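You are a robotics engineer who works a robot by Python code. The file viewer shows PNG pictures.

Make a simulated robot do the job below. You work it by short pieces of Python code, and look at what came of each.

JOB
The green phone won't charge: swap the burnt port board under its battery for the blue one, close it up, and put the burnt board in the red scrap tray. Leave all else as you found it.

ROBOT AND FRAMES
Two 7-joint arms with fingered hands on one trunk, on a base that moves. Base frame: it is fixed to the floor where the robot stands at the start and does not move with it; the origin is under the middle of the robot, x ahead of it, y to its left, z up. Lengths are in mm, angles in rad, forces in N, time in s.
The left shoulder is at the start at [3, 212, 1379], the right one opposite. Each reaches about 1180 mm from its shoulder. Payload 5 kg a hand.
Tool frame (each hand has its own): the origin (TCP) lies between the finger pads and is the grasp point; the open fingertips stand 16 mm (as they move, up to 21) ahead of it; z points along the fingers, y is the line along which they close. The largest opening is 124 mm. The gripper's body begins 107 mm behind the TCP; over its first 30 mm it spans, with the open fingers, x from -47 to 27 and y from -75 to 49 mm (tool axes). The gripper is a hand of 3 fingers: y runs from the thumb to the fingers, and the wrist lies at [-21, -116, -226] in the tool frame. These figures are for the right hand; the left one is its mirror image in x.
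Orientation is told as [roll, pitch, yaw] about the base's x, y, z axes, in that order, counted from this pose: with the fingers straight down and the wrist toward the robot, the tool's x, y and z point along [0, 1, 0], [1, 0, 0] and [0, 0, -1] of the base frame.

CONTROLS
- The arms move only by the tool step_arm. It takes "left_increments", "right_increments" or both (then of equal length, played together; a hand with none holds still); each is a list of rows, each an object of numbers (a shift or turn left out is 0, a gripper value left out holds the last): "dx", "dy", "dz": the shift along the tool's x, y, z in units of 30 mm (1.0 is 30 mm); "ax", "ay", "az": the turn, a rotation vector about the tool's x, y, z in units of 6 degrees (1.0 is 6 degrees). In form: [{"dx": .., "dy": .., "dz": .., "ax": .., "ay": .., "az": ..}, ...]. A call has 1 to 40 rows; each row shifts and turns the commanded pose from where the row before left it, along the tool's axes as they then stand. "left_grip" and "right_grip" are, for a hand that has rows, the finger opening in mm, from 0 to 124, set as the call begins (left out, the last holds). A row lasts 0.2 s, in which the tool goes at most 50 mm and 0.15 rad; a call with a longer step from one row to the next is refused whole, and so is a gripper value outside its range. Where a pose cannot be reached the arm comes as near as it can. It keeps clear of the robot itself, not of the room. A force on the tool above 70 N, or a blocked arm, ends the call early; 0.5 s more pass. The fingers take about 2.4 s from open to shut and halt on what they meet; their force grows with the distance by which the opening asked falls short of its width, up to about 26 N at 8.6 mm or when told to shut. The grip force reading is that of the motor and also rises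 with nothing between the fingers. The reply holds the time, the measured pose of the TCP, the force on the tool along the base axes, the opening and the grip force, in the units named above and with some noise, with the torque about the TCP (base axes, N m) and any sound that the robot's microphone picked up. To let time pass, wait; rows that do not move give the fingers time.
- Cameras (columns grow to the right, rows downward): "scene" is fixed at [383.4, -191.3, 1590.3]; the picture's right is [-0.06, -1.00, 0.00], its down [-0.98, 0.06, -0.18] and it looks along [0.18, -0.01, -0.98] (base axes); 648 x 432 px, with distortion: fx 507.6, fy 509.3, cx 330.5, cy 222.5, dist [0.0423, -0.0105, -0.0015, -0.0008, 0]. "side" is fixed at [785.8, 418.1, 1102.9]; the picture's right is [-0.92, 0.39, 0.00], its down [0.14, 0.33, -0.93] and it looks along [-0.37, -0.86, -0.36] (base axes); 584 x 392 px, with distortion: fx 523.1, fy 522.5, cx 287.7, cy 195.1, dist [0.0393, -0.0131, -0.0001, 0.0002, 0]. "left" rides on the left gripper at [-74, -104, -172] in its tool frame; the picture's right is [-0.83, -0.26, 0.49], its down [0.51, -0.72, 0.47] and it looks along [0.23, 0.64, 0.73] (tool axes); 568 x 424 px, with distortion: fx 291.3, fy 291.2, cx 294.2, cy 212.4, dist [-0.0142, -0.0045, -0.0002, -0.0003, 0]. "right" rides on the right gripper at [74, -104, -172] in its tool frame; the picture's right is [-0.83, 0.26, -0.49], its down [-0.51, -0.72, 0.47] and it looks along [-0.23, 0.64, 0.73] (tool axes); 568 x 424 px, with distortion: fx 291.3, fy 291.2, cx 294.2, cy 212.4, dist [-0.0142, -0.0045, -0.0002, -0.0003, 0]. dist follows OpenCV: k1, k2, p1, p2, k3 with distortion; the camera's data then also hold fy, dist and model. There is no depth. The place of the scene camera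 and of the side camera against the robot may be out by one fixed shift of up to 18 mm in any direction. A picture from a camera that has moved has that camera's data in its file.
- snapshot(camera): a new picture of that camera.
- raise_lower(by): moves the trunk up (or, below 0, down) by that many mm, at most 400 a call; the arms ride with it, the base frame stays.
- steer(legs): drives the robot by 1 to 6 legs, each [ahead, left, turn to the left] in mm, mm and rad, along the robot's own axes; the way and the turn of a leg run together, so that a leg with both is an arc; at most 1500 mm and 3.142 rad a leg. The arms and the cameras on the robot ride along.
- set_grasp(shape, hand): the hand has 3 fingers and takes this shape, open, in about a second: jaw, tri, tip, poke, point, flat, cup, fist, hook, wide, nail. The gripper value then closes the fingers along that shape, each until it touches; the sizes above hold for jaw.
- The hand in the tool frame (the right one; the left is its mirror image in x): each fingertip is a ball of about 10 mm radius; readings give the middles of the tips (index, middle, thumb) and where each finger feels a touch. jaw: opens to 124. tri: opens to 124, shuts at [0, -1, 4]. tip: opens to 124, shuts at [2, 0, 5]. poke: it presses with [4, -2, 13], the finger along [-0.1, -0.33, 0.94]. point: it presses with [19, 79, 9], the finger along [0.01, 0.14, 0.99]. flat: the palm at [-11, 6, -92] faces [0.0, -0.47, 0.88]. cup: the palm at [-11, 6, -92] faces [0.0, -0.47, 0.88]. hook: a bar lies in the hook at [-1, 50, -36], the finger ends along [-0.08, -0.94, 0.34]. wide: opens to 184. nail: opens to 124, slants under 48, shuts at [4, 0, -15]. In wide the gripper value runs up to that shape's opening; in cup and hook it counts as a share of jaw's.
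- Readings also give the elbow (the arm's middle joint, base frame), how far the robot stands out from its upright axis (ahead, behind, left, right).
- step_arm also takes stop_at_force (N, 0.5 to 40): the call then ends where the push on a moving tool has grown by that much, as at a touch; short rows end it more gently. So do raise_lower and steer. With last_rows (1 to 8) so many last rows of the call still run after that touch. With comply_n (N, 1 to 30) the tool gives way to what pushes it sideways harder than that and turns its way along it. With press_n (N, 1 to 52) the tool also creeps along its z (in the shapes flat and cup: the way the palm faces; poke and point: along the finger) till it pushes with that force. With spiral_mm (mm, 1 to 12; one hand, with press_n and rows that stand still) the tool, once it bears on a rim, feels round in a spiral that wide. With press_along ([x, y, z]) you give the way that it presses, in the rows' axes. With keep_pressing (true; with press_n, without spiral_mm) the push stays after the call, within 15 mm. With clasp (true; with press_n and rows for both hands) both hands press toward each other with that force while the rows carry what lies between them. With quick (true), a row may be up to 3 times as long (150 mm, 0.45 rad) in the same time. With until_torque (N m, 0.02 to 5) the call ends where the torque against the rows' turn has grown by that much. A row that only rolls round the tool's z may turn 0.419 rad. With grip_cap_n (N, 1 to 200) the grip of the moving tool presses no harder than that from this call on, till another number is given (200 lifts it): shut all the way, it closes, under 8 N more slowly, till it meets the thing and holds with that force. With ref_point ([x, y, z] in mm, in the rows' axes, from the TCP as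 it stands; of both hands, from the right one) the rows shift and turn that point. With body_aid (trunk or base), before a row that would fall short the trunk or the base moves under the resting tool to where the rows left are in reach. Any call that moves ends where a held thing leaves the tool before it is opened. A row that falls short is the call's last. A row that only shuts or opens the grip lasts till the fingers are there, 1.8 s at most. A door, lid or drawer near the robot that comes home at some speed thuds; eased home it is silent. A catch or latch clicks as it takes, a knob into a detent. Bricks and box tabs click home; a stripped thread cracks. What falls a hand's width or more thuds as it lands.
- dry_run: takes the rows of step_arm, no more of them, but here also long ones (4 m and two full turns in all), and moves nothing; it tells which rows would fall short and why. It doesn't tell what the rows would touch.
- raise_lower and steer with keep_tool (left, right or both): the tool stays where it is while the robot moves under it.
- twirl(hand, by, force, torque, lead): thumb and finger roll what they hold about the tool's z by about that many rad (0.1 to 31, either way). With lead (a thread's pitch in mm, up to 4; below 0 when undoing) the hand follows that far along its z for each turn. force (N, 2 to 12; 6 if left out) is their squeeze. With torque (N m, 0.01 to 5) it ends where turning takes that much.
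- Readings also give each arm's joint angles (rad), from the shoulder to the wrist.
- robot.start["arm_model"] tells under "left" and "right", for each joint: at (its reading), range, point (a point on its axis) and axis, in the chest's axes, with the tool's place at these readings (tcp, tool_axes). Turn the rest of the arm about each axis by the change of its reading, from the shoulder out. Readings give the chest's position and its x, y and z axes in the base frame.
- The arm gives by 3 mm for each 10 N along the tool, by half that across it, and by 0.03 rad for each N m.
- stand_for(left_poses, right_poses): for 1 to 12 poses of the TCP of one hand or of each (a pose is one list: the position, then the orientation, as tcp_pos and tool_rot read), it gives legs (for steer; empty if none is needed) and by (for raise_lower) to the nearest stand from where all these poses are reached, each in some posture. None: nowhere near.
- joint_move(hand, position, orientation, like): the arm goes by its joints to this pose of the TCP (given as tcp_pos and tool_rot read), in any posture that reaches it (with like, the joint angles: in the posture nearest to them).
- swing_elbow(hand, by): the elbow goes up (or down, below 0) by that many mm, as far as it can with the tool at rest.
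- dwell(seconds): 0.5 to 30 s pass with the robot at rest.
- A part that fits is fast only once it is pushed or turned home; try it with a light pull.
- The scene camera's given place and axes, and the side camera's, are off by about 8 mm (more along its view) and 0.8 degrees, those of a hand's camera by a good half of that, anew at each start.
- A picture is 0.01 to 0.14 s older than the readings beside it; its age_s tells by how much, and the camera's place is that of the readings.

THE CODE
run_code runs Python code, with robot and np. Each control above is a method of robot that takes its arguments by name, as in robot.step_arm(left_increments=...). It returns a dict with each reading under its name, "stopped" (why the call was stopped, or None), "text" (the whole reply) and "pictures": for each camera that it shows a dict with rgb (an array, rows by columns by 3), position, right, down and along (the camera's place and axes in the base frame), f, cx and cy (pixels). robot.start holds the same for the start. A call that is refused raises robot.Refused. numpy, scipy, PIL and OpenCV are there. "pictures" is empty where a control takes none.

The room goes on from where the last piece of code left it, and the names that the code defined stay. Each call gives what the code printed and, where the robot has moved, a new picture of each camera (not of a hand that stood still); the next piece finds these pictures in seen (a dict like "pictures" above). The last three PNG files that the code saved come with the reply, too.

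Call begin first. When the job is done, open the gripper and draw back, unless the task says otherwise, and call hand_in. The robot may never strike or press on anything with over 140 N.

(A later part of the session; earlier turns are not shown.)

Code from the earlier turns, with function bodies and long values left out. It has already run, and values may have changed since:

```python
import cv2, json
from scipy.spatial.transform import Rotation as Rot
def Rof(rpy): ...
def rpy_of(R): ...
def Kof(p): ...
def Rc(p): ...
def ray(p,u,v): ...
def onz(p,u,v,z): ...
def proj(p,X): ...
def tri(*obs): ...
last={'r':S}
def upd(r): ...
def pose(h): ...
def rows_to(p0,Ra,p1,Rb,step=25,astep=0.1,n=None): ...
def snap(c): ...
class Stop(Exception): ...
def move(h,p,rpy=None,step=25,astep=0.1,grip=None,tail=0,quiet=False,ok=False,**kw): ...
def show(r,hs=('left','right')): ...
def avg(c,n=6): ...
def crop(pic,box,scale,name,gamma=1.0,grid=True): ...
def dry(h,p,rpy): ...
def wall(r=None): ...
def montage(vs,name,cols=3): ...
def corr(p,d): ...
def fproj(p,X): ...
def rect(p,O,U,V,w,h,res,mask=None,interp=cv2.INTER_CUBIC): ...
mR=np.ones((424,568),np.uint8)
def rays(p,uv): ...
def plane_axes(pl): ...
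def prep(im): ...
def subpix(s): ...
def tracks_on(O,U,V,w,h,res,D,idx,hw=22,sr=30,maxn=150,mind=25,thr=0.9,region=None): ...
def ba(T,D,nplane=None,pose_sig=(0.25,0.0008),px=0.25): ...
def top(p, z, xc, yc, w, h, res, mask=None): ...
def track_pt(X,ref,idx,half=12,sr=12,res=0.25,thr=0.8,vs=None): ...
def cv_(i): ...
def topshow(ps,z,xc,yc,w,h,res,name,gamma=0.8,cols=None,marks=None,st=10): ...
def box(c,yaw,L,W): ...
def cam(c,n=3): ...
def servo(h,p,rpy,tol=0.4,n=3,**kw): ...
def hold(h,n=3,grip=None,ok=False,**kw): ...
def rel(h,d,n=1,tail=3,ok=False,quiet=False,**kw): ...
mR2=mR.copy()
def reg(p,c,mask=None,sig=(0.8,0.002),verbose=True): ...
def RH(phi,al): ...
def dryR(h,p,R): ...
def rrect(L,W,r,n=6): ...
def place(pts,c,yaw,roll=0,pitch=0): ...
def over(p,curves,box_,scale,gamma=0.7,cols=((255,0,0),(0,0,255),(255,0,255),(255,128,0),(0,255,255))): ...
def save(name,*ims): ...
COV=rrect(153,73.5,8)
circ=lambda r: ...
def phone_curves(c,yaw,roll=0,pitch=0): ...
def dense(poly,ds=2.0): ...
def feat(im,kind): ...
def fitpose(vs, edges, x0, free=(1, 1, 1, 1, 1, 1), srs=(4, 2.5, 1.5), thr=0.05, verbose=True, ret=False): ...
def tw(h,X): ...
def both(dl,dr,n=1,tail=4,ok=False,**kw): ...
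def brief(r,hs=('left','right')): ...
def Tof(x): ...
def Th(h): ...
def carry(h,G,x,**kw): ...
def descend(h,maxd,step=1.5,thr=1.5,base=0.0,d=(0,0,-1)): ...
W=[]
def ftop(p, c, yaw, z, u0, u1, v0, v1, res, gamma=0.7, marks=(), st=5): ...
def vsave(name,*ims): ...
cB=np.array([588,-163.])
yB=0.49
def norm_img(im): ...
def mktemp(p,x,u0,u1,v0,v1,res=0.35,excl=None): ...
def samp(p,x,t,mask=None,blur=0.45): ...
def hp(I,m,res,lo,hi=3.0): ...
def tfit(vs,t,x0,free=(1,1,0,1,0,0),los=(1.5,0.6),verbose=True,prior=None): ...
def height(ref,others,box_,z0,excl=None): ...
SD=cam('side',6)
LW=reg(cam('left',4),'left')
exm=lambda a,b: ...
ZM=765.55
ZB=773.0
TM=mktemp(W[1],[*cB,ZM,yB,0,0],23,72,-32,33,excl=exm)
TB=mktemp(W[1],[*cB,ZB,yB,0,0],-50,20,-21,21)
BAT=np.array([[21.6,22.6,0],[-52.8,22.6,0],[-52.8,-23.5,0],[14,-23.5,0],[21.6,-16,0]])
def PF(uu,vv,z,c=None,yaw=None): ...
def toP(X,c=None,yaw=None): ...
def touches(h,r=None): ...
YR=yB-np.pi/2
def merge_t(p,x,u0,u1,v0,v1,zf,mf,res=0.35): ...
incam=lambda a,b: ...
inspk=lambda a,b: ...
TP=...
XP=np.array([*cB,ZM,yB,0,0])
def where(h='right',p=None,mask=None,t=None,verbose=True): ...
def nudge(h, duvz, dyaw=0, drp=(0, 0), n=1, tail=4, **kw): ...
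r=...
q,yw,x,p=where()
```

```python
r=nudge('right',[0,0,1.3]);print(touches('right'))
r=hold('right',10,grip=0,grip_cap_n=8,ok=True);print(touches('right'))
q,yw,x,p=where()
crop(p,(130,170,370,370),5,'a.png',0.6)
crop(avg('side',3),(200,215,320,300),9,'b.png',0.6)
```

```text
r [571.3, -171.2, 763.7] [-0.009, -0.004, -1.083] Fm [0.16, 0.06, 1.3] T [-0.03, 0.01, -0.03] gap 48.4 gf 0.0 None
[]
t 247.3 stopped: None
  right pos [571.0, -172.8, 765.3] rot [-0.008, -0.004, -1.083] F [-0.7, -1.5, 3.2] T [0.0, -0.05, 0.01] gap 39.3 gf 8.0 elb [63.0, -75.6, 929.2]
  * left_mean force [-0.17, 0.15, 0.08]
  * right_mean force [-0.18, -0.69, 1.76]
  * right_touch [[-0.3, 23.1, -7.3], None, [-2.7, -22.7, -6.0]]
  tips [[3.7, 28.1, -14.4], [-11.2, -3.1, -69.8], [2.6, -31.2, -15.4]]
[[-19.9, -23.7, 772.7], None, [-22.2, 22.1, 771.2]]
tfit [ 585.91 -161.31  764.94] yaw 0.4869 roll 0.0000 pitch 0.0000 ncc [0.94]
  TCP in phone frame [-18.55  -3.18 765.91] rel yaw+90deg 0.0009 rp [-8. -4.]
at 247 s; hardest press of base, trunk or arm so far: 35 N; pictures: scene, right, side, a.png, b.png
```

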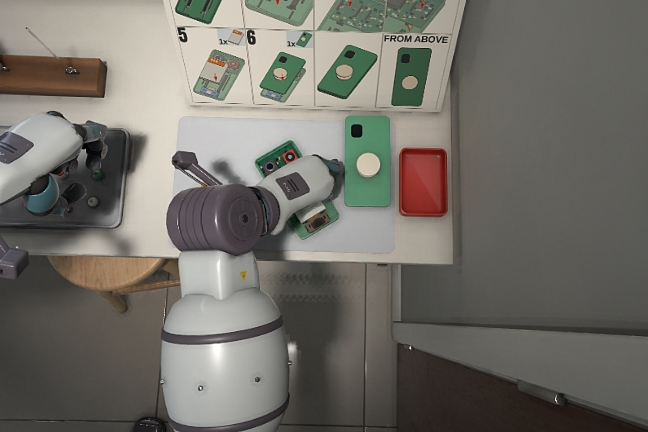

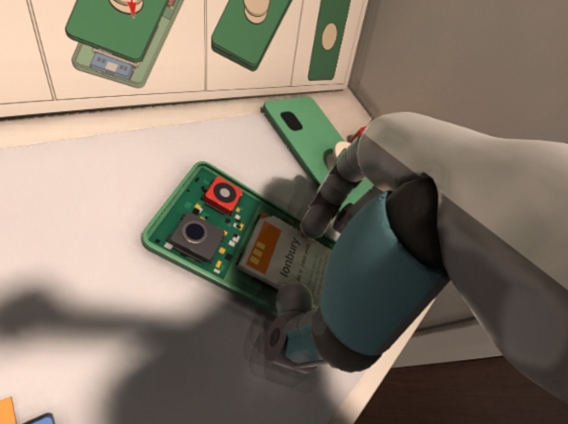

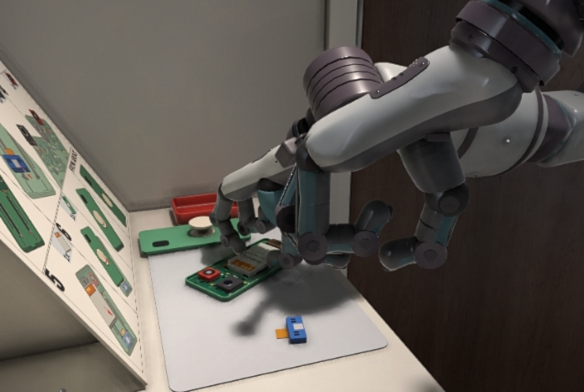

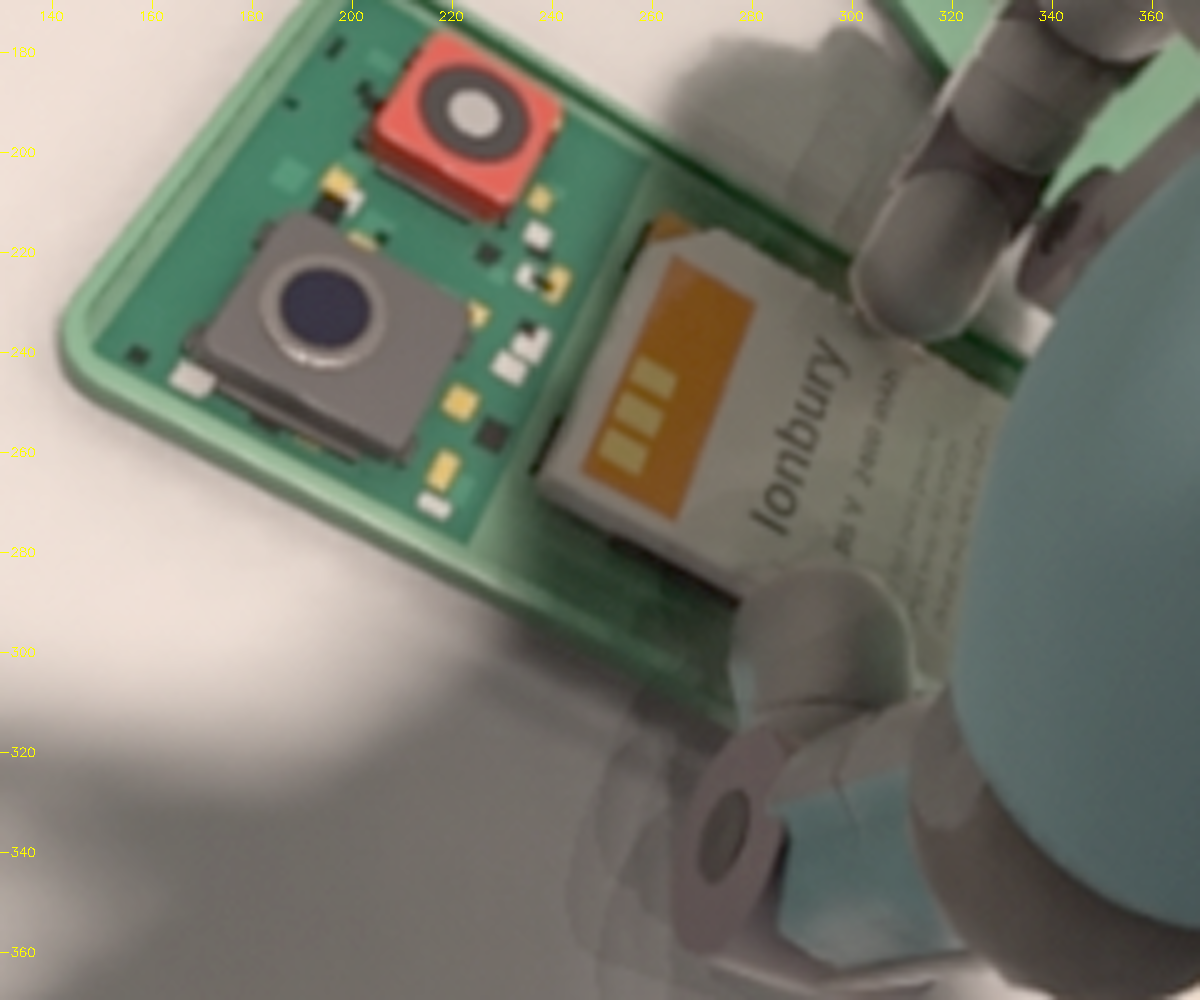

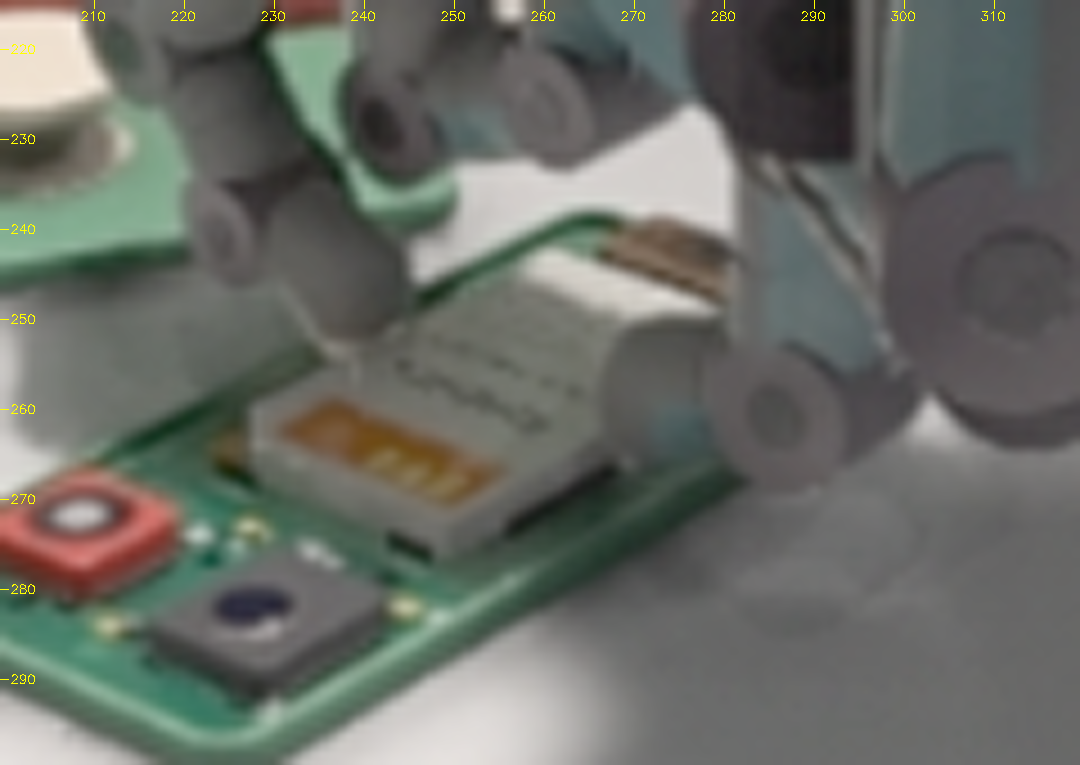

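```python
r=hold('right',5,grip=45,ok=True);print(touches('right'))
for k in range(4):
    r=nudge('right',[0,0.3 if k==0 else 0,-1.2]);print('   ',touches('right'))
    if r['right_mean force'][2]>2.0: break
r=hold('right',10,grip=0,grip_cap_n=10,ok=True);print(touches('right'))
q,yw,x,p=where()
crop(p,(130,170,370,370),5,'a.png',0.6)
crop(avg('side',3),(200,215,320,300),9,'b.png',0.6)
```

```text
t 249.1 stopped: None
  right pos [571.8, -172.4, 764.1] rot [-0.009, -0.002, -1.083] F [-0.2, 0.7, 0.9] T [0.03, -0.01, -0.03] gap 44.6 gf 0.0 elb [60.1, -72.7, 926.9]
  * left_mean force [0.03, 0.0, 0.01]
  * right_mean force [-0.03, -0.26, 1.2]
  tips [[3.5, 31.8, -14.7], [-12.4, -4.2, -56.8], [2.7, -33.6, -15.9]]
[]
  r [572.5, -171.0, 763.7] [-0.009, -0.002, -1.083] Fm [0.07, -0.11, 0.38] T [0.0, -0.03, 0.02] gap 44.6 gf 0.2 [[7.5, 35.1, -5.2], None, None]
    [[-10.0, -34.9, 768.9], None, None]
  r [572.3, -170.6, 763.6] [-0.007, -0.004, -1.082] Fm [0.12, 0.29, 4.12] T [-0.04, -0.06, 0.03] gap 44.7 gf 0.2 [[7.7, 35.8, -5.8], None, [3.3, -34.2, -6.0]]
    [[-9.7, -35.1, 769.5], None, [-14.0, 34.9, 769.4]]
t 253.6 stopped: None
  right pos [572.5, -171.2, 763.4] rot [-0.006, -0.005, -1.085] F [0.4, -1.0, 2.9] T [-0.06, -0.07, 0.01] gap 40.6 gf 5.8 elb [60.8, -71.9, 929.9]
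  * left_mean force [0.12, -0.03, 0.0]
  * right_mean force [0.34, -0.92, 3.23]
  * right_touch [[1.3, 26.7, -5.7], None, [-1.3, -22.8, -6.7]]
  tips [[2.7, 31.0, -14.5], [-12.3, -3.7, -63.7], [3.8, -31.2, -16.5]]
[[-16.3, -26.6, 769.2], None, [-18.7, 22.9, 770.0]]
tfit [ 587.55 -161.21  767.22] yaw 0.4882 roll 0.0000 pitch 0.0000 ncc [0.94]
  TCP in phone frame [-17.98  -1.77 761.73] rel yaw+90deg -0.0024 rp [-6. -5.]
at 254 s; hardest press of base, trunk or arm so far: 35 N; pictures: scene, side, a.png, b.png
```

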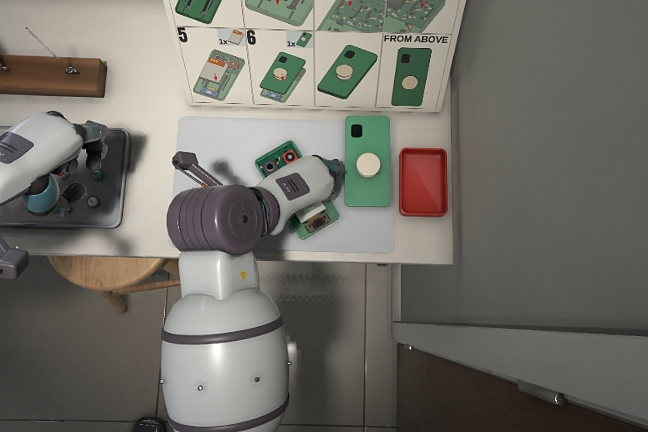

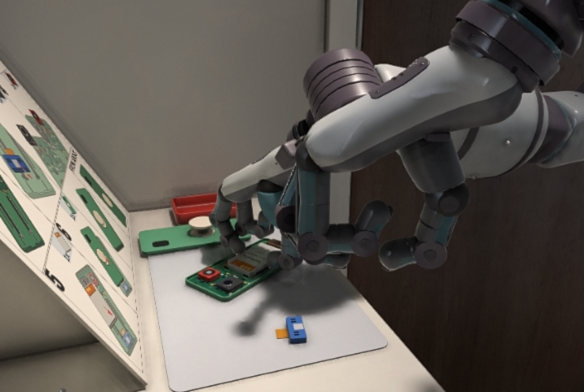

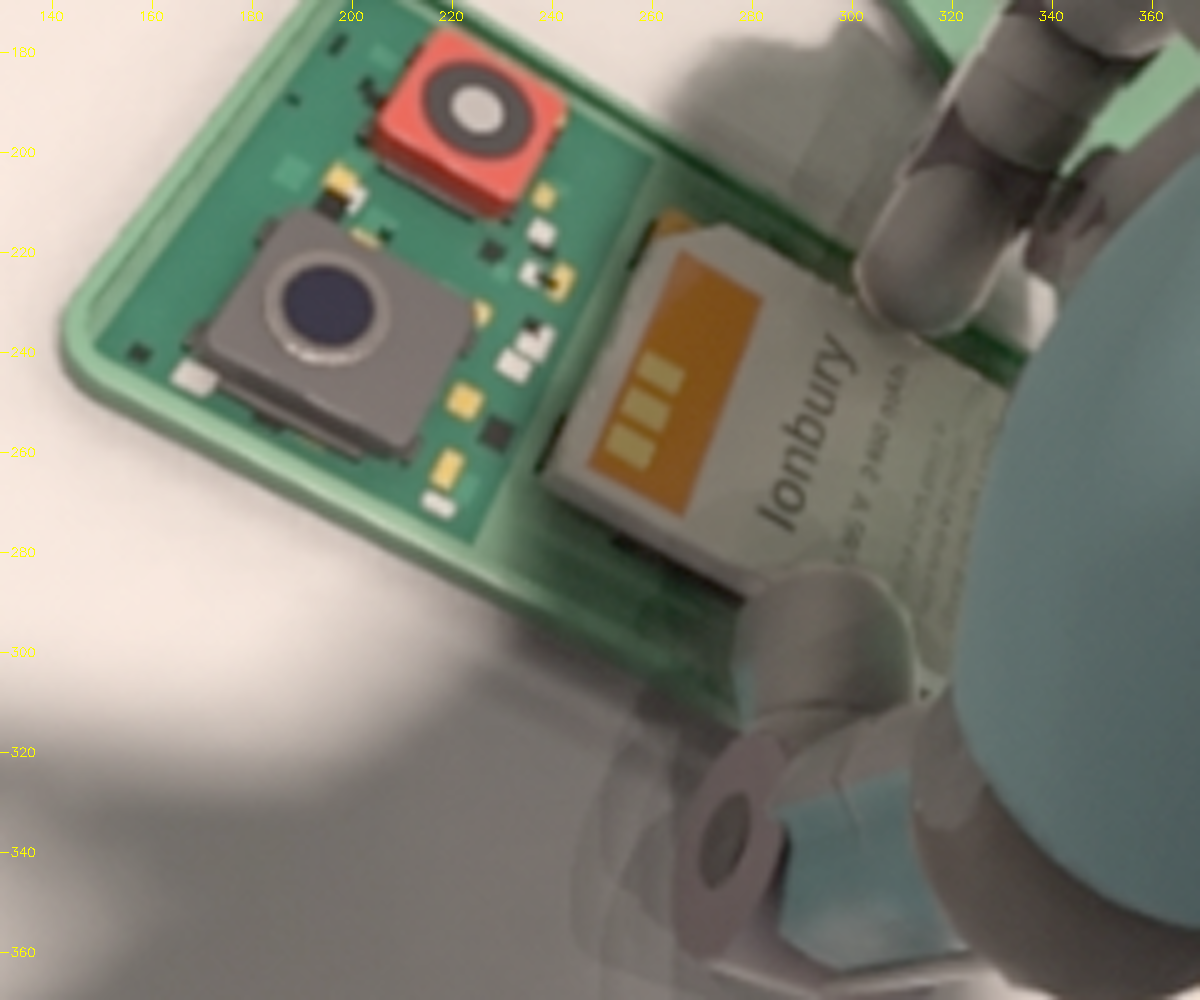

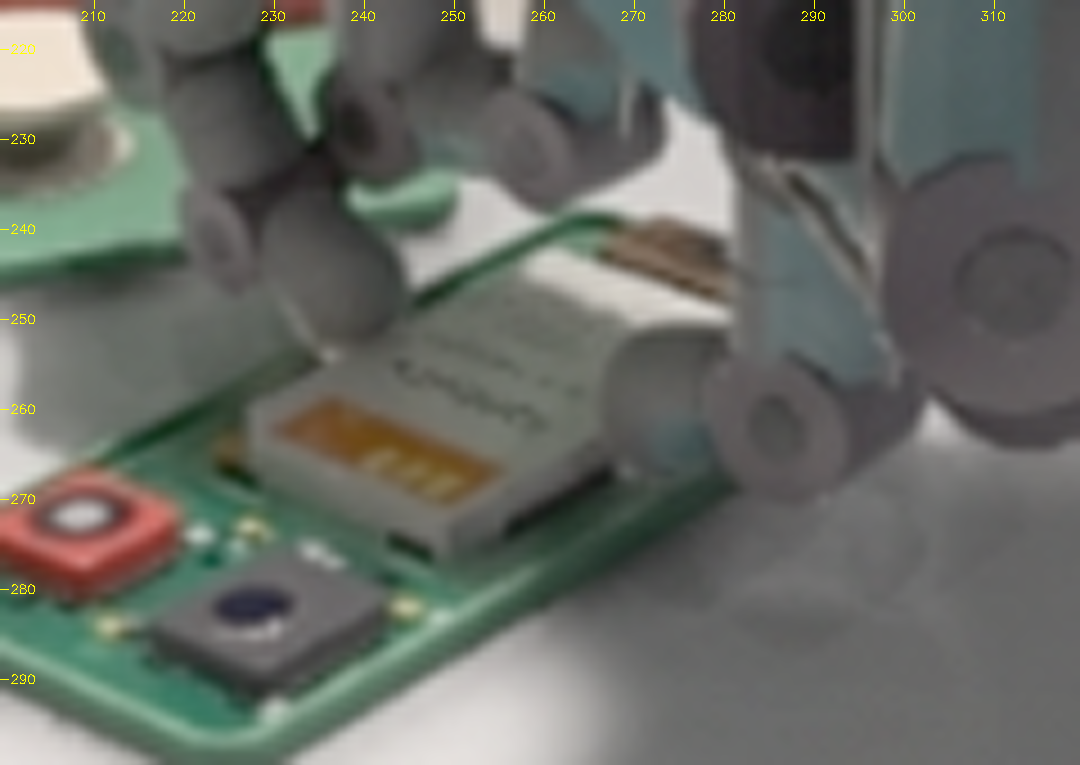

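```python
r=upd(robot.set_grasp(shape='point',hand='left'));print(r['left_fingertips'],r['left_finger_gap'])
RP=RH(-1.45+np.pi/2,0.35)
ballP=np.array(r['left_fingertips'][0])
def presser(uu,vv,zs,h): return PF(uu,vv,zs+10+h)-RP@ballP
print(presser(44,12,772.7,0),dryR('left',presser(44,12,772.7,0),RP))
r=move('left',presser(100,90,772.7,110),RP,step=10,astep=0.05,tail=1,stop_at_force=5)
r=move('left',presser(70,35,772.7,50),RP,step=8,tail=2,stop_at_force=5)
print(toP(tw('left',r['left_fingertips'])))
```

```text
[[-18.9, 81.9, -2.1], [14.0, -9.9, -63.0], [-24.7, 39.9, -33.1]] 0.1
[628.22 -48.35 774.25] every row is in reach
left fingertips at the last pose, as now bent (base frame): [[621.0, -133.0, 782.0], [661.0, -35.0, 827.0], [622.0, -91.0, 813.0]]
t 260.2 stopped: None
  left pos [641.3, 44.6, 883.7] rot [-0.358, 0.0, -1.45] F [-0.1, 0.3, -0.2] T [0.01, 0.01, -0.02] gap 0.1 gf 0.1 elb [431.6, 501.5, 1080.9]
  * right_touch [[0.6, 25.2, -5.6], None, [-0.5, -23.6, -7.1]]
t 264.3 stopped: None
  left pos [639.7, -13.4, 824.3] rot [-0.349, 0.0, -1.447] F [0.2, 0.0, 0.5] T [0.02, 0.03, 0.01] gap 0.1 gf 0.0 elb [421.1, 436.4, 1068.6]
  * left_mean force [-0.11, -0.11, -0.21]
  * right_mean force [-0.19, -0.48, 3.23]
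  * right_touch [[0.1, 24.3, -5.9], None, [-1.0, -22.8, -6.4]]
[[ 71.34  41.37 831.91]
 [153.3  102.26 885.21]
 [ 93.51  76.57 863.23]]
at 264 s; hardest press of base, trunk or arm so far: 35 N; pictures: scene, left, side
```

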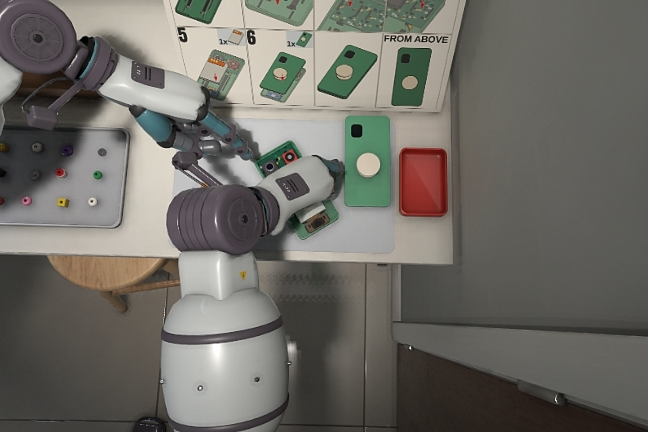

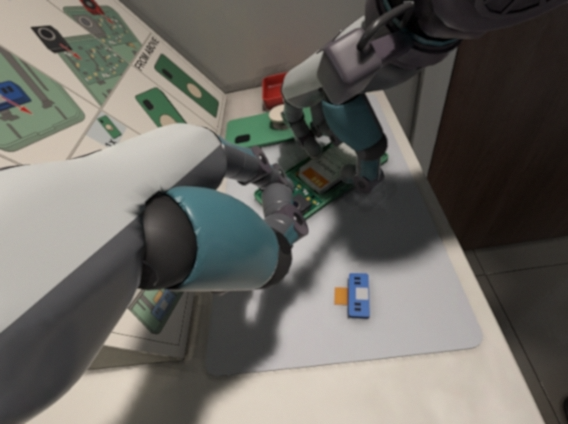

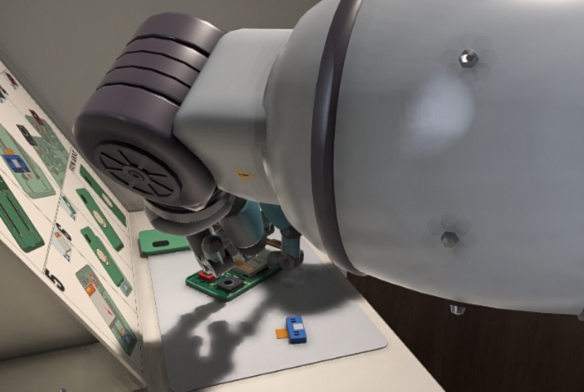

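```python
ballP=np.array(last['r']['left_fingertips'][0]);print(ballP)
r=move('left',presser(44,13,772.7,20),RP,step=6,tail=2,stop_at_force=5)
r=move('left',presser(44,13,772.7,5),RP,step=4,tail=3,stop_at_force=5)
print(toP(tw('left',r['left_fingertips'])))
crop(avg('right',3),(130,130,370,370),4,'a.png',0.6)
```

```text
[-19.5  77.9  -1. ]
t 266.9 stopped: None
  left pos [628.2, -52.2, 794.9] rot [-0.349, 0.001, -1.447] F [0.0, -0.1, -0.7] T [-0.01, 0.0, 0.0] gap 0.1 gf 0.0 elb [414.6, 396.9, 1062.8]
  * left_mean force [0.36, -0.03, -0.3]
  * right_mean force [0.15, -0.57, 3.24]
  * right_touch [[0.1, 24.5, -6.5], None, [-1.1, -22.3, -6.7]]
t 268.4 stopped: None
  left pos [629.4, -51.6, 780.2] rot [-0.351, -0.002, -1.458] F [-0.2, 0.1, 0.4] T [0.01, 0.0, -0.05] gap 0.1 gf 0.0 elb [414.3, 389.8, 1068.8]
  * left_mean force [-0.11, -0.02, 0.03]
  * right_mean force [0.0, -0.69, 3.65]
  * right_touch [[-0.7, 25.6, -5.9], None, [-1.4, -23.3, -7.2]]
[[ 43.57  13.02 788.  ]
 [126.33  73.06 841.02]
 [ 66.2   48.   819.22]]
at 268 s; hardest press of base, trunk or arm so far: 35 N; pictures: scene, left, side, a.png
```

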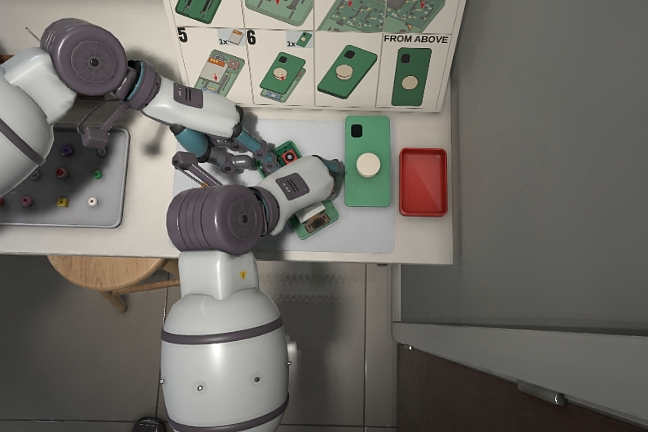

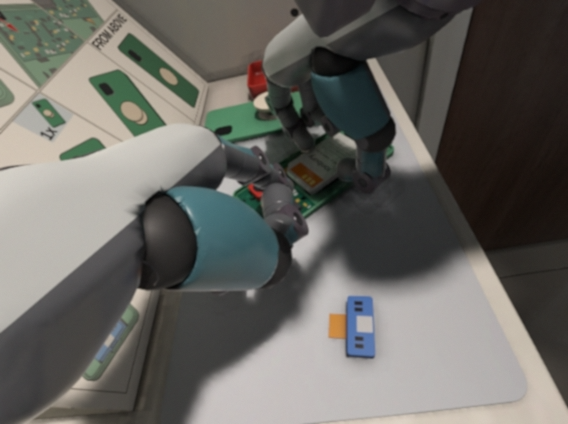

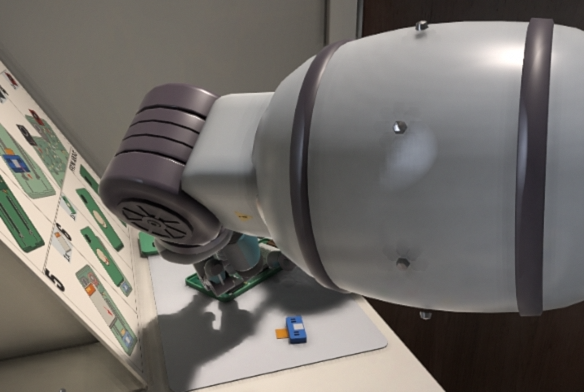

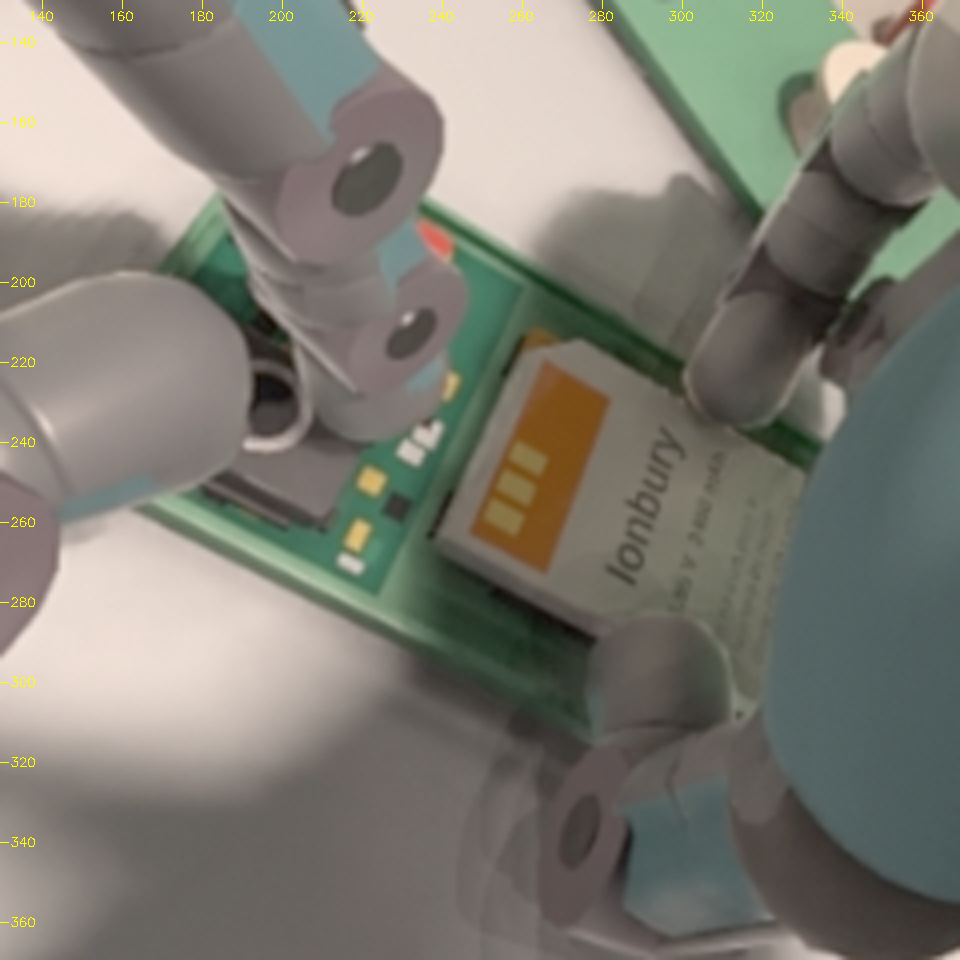

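```python
def pressdown(h,F,step=2,nmax=12):
    for k in range(nmax):
        r=nudge(h,[0,0,-step]);print('    ',touches(h))
        if r[h+'_mean force'][2]>F: break
    return r
r=nudge('left',[1,0,-3])
r=pressdown('left',13,nmax=8)
brief(r);print(toP(tw('left',r['left_fingertips'])))
crop(avg('right',3),(130,130,370,370),4,'a.png',0.6)
```

```text
l [630.3, -50.9, 778.0] [-0.351, -0.002, -1.458] Fm [0.33, 0.23, 0.14] T [0.03, 0.02, -0.02] gap 0.1 gf 0.2 None
  l [631.2, -50.6, 777.0] [-0.351, -0.002, -1.458] Fm [-0.02, -0.14, 0.32] T [0.0, -0.03, 0.02] gap 0.1 gf 0.0 None
     []
  l [631.4, -51.1, 774.1] [-0.351, -0.002, -1.458] Fm [-0.03, -0.08, 0.05] T [-0.02, 0.03, -0.02] gap 119.0 gf 0.1 [[-14.1, 75.8, 7.0], None, None]
     [[48.5, 13.6, 772.5], None, None]
  l [630.9, -50.2, 772.8] [-0.351, -0.007, -1.457] Fm [-0.03, 0.23, 2.16] T [-0.18, 0.02, 0.0] gap 0.0 gf 0.1 [[-15.0, 75.9, 7.6], None, None]
     [[47.5, 14.9, 771.4], None, None]
  l [631.1, -50.8, 773.0] [-0.353, -0.013, -1.455] Fm [0.35, 0.36, 4.15] T [-0.4, 0.06, 0.0] gap 0.0 gf 0.0 [[-15.5, 76.1, 6.5], None, None]
     [[47.4, 14.0, 773.2], None, None]
  l [630.6, -51.1, 770.4] [-0.352, -0.018, -1.457] Fm [-0.06, 0.89, 6.57] T [-0.45, 0.02, -0.02] gap 119.0 gf 0.0 [[-14.9, 75.8, 4.8], None, None]
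     [[47.9, 14.0, 772.4], None, None]
  l [630.6, -51.4, 770.0] [-0.354, -0.025, -1.457] Fm [0.0, 1.16, 9.1] T [-0.63, 0.04, 0.01] gap 0.1 gf 0.1 [[-16.0, 76.6, 5.2], None, None]
     [[46.3, 13.4, 772.6], None, None]
  l [631.1, -51.0, 769.7] [-0.357, -0.03, -1.457] Fm [-0.11, 1.63, 10.34] T [-0.86, 0.08, 0.0] gap 0.1 gf 0.1 [[-16.4, 75.8, 5.2], None, None]
     [[46.9, 14.4, 772.8], None, None]
  l [631.8, -52.8, 769.9] [-0.355, -0.035, -1.459] Fm [-0.76, 2.2, 12.79] T [-0.97, 0.1, -0.1] gap 119.1 gf 0.1 [[-16.0, 76.1, 4.6], None, None]
     [[47.0, 12.1, 773.8], None, None]
  l [631.8, -52.8, 769.9] [-0.355, -0.035, -1.459] Fm [-0.76, 2.2, 12.79] T [-0.97, 0.1, -0.1] gap 119.1 gf 0.1 [[-16.0, 76.1, 4.6], None, None]
  r [572.0, -170.5, 763.9] [-0.008, -0.005, -1.081] Fm [1.79, -1.39, 2.99] T [-0.07, 0.0, 0.07] gap 40.5 gf 4.6 [[0.3, 24.7, -6.3], None, [0.2, -21.4, -7.1]]
[[ 44.55  10.19 779.72]
 [128.84  72.6  830.26]
 [ 68.35  46.99 810.16]]
at 279 s; hardest press of base, trunk or arm so far: 35 N; pictures: scene, left, side, a.png
```

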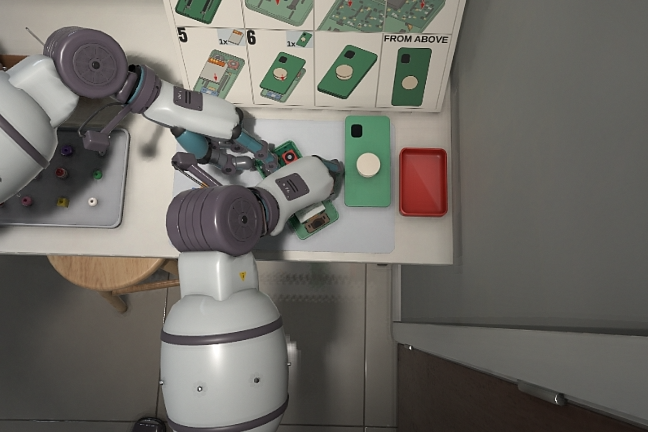

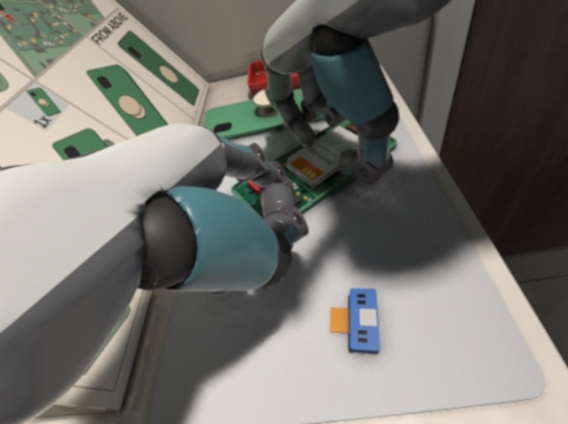

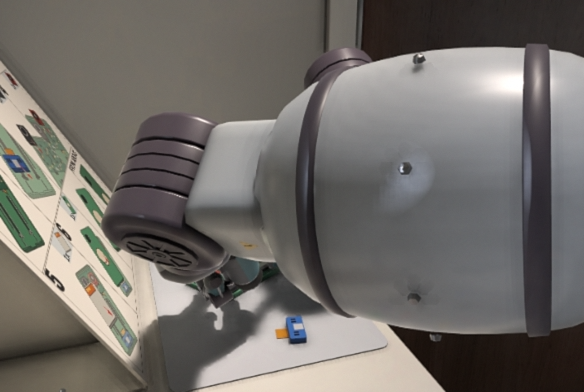

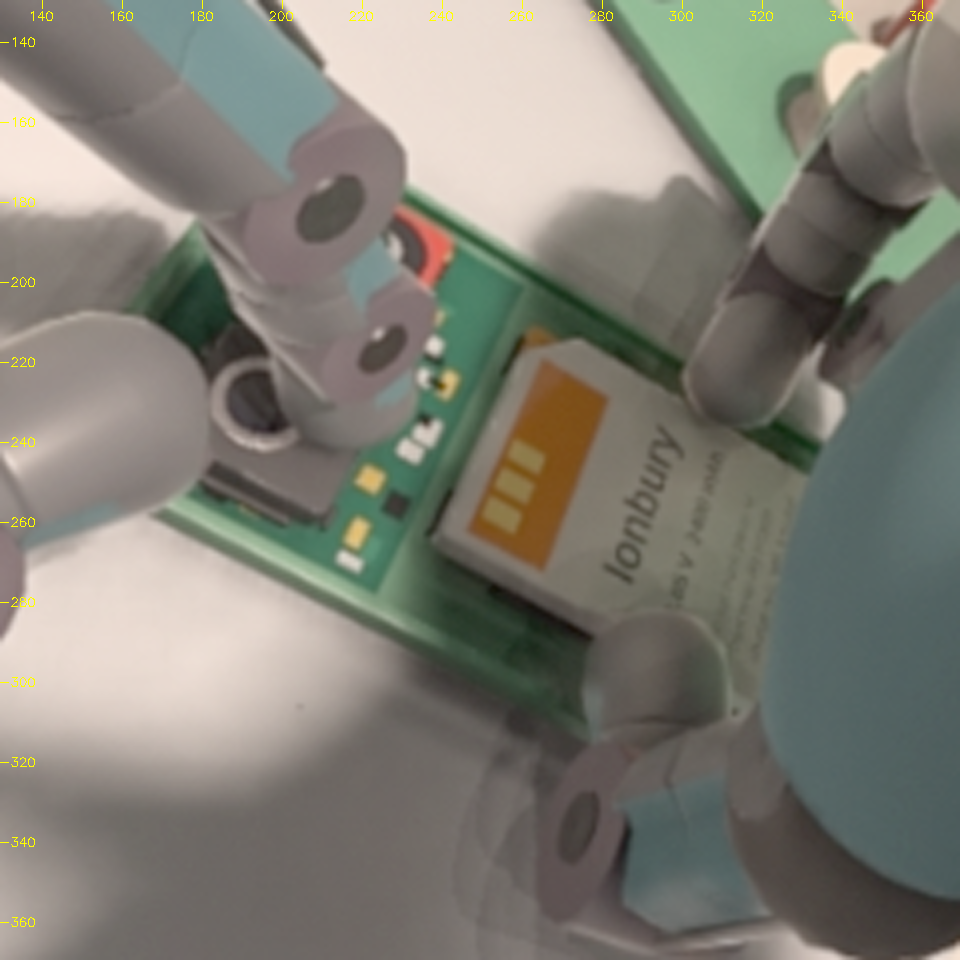

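```python
r=nudge('left',[0,0.5,-5.5],n=3)
r=hold('right',10,grip=0,grip_cap_n=26);print(touches('right'))
ims=[]
for k in range(6):
    r=nudge('right',[0,0,1.5]);print('    ',touches('right'),'L',r['left_mean force'])
    ims.append(avg('left',2)['rgb'][110:230,230:410])
    if 'heard' in r or r['right_mean force'][2]<-7: break
while len(ims)%2: ims.append(ims[0]*0)
crop(np.vstack([np.hstack(ims[i:i+2]) for i in range(0,len(ims),2)]),(0,0,360,60*len(ims)),4,'a.png',0.6,grid=False)
```

```text
l [631.4, -51.5, 765.8] [-0.358, -0.055, -1.46] Fm [-1.21, 2.38, 19.72] T [-1.54, 0.14, -0.15] gap 0.4 gf 0.0 [[-16.9, 76.6, 5.0], None, None]
t 283.2 stopped: None
  right pos [570.2, -170.8, 763.3] rot [-0.009, -0.006, -1.082] F [1.7, -1.4, 0.6] T [-0.07, 0.0, 0.03] gap 40.6 gf 4.6 elb [60.8, -71.9, 929.9]
  * left_mean force [-2.32, 0.98, 19.78]
  * left_touch [[-16.1, 76.2, 5.1], None, None]
  * right_mean force [2.41, -1.48, 2.71]
  * right_touch [[0.2, 25.1, -6.2], None, [-2.0, -21.6, -6.9]]
  tips [[2.9, 31.4, -13.0], [-11.6, -3.7, -61.2], [3.0, -30.3, -16.8]]
[[-19.2, -23.6, 769.6], None, [-21.3, 23.1, 770.1]]
  r [571.4, -171.2, 765.5] [-0.005, -0.005, -1.084] Fm [0.47, -1.49, 1.2] T [-0.02, -0.02, -0.06] gap 38.8 gf 10.3 [[-0.1, 23.9, -5.9], None, [-2.3, -21.5, -6.6]]
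     [[-18.7, -23.3, 771.5], None, [-20.7, 22.1, 772.0]] L [-2.37, 0.59, 19.93]
  r [570.9, -171.5, 765.4] [-0.005, -0.003, -1.084] Fm [0.17, 0.17, -0.13] T [-0.01, 0.0, -0.01] gap 37.8 gf 22.1 [[-0.2, 23.8, -6.0], None, [-1.9, -22.1, -5.0]]
     [[-19.3, -23.2, 771.5], None, [-20.9, 22.7, 770.3]] L [-2.9, -0.16, 19.59]
  r [571.3, -170.9, 768.4] [-0.006, -0.004, -1.081] Fm [-0.02, -0.01, -0.33] T [-0.02, 0.01, -0.01] gap 37.6 gf 25.4 [[-2.1, 22.5, -6.3], None, [-1.4, -22.8, -5.6]]
     [[-20.5, -21.6, 774.8], None, [-19.8, 23.7, 773.9]] L [-2.28, 1.34, 19.76]
  r [570.2, -170.6, 768.8] [-0.006, -0.004, -1.081] Fm [0.12, -0.02, -0.29] T [0.0, 0.02, 0.02] gap 37.6 gf 25.7 [[-2.4, 22.4, -6.3], None, [-1.6, -23.5, -5.2]]
     [[-21.6, -20.7, 775.2], None, [-20.8, 25.2, 773.9]] L [-2.22, 0.07, 19.01]
  r [570.4, -171.1, 772.0] [-0.006, -0.004, -1.081] Fm [-0.1, -0.12, -0.56] T [-0.02, 0.0, -0.04] gap 37.6 gf 25.9 [[-2.0, 22.9, -6.4], None, [-2.6, -22.8, -4.9]]
     [[-21.3, -21.7, 778.5], None, [-21.9, 24.0, 776.8]] L [-1.41, -0.57, 19.66]
  r [571.3, -171.2, 771.8] [-0.006, -0.004, -1.081] Fm [0.26, 0.08, -0.46] T [-0.01, 0.01, -0.02] gap 37.6 gf 26.0 [[-1.8, 23.2, -6.2], None, [-2.1, -22.9, -4.7]]
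     [[-20.4, -22.6, 778.1], None, [-20.7, 23.5, 776.4]] L [-1.17, -0.32, 19.9]
at 291 s; hardest press of base, trunk or arm so far: 35 N; pictures: scene, right, left, side, a.png
```

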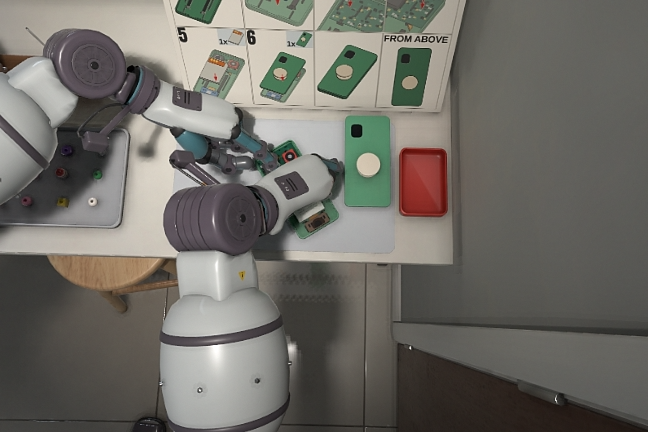

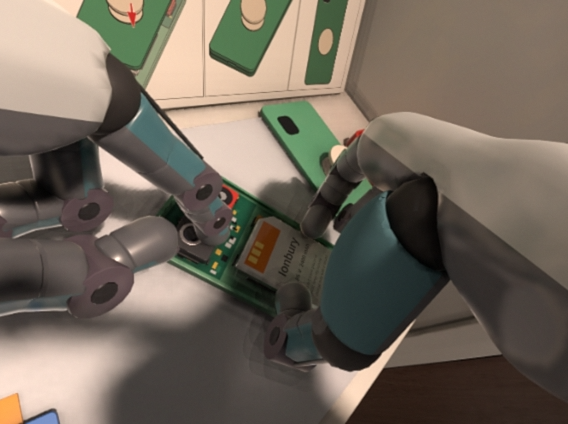

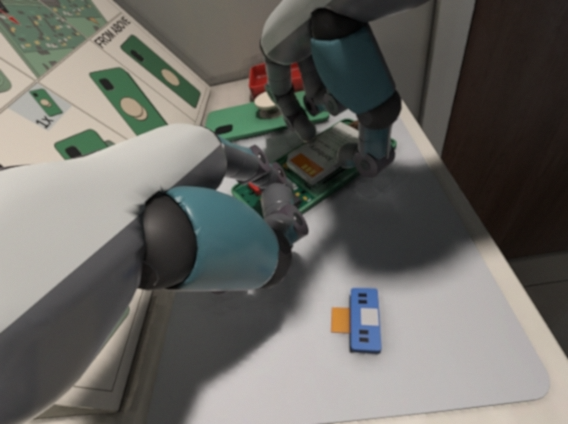

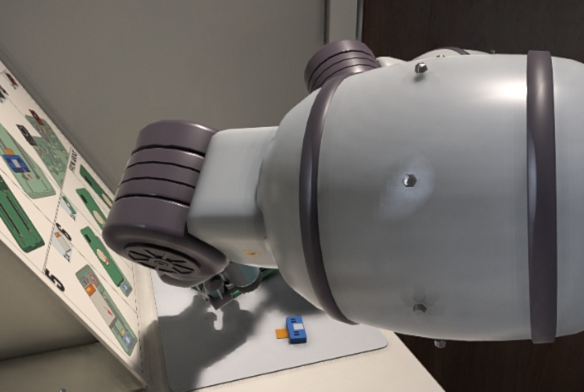

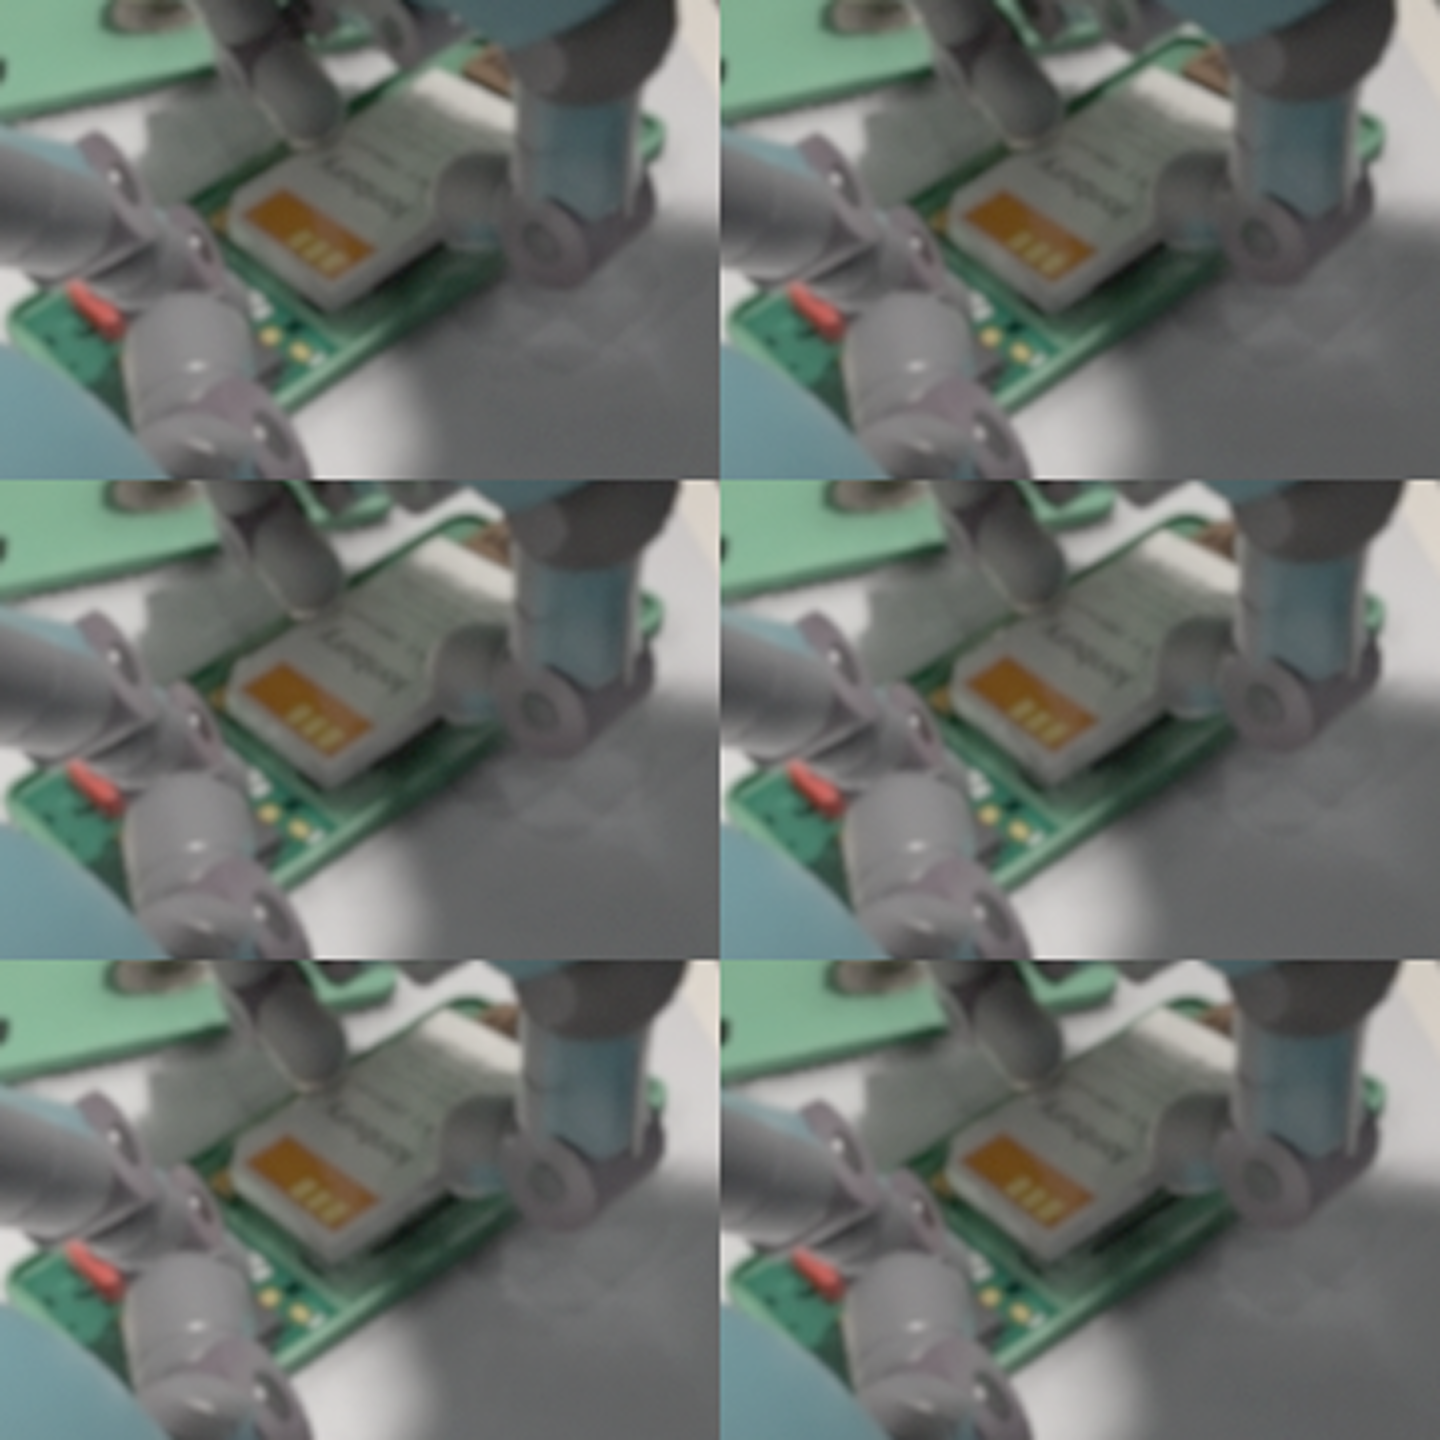

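```python
r=nudge('right',[0,0,8],n=3)
r=nudge('left',[0,0,14],n=7,tail=1)
r=nudge('left',[0,0,25],n=4,tail=1)
r=move('left',presser(110,110,772.7,110),RP,step=10,tail=1,quiet=True)
r=move('left',[600,250,960],[0,0,-0.9],step=12,astep=0.05,tail=1)
p=reg(cam('right',4),'right');SD=cam('side',4)
mN=mR.copy();cv2.fillPoly(mN,[np.array([(296,215),(298,240),(325,245),(320,285),(285,275),(268,295),(255,375),(330,380),(345,200)])],0)
XP=tfit([(p,None),(SD,None)],TP,XP)
xb=tfit([(p,mN),(SD,None)],TB,[*XP[:2],787.5,XP[3],0,0],free=(1,1,1,1,1,1))
save('a.png',over(p,[place(BAT,xb[:3],*xb[3:])],(130,160,370,370),4),over(SD,[place(BAT,xb[:3],*xb[3:])],(180,205,310,305),6))
```

```text
r [571.1, -171.5, 780.7] [-0.006, -0.004, -1.081] Fm [0.07, 0.4, -0.53] T [-0.01, -0.03, 0.0] gap 37.5 gf 26.3 [[-2.0, 23.9, -5.7], None, [-2.6, -22.1, -4.7]]
  l [631.8, -52.5, 773.6] [-0.35, -0.011, -1.457] Fm None T [-0.27, 0.01, 0.01] gap 119.0 gf 0.1 [[-13.6, 73.5, 7.1], None, None]
  l [631.9, -51.1, 795.0] [-0.348, -0.001, -1.456] Fm None T [0.04, 0.0, -0.01] gap 119.0 gf 0.0 None
t 304.3 stopped: None
  left pos [601.3, 249.2, 960.9] rot [-0.002, 0.003, -0.902] F [-0.1, -0.3, 0.4] T [0.03, 0.03, 0.03] gap 119.0 gf 0.0 elb [337.5, 736.4, 1115.1]
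  * right_touch [[-1.6, 24.1, -5.8], None, [-2.4, -22.1, -5.5]]
reg: too few 3
tfit [ 589.3  -158.3   765.55] yaw 0.4871 roll 0.0000 pitch 0.0000 ncc [0.94 0.6 ]
tfit [ 588.54 -160.57  785.89] yaw 0.4718 roll 0.0200 pitch 0.0676 ncc [0.92 0.57]
at 304 s; hardest press of base, trunk or arm so far: 35 N; pictures: scene, right, left, side, a.png
```

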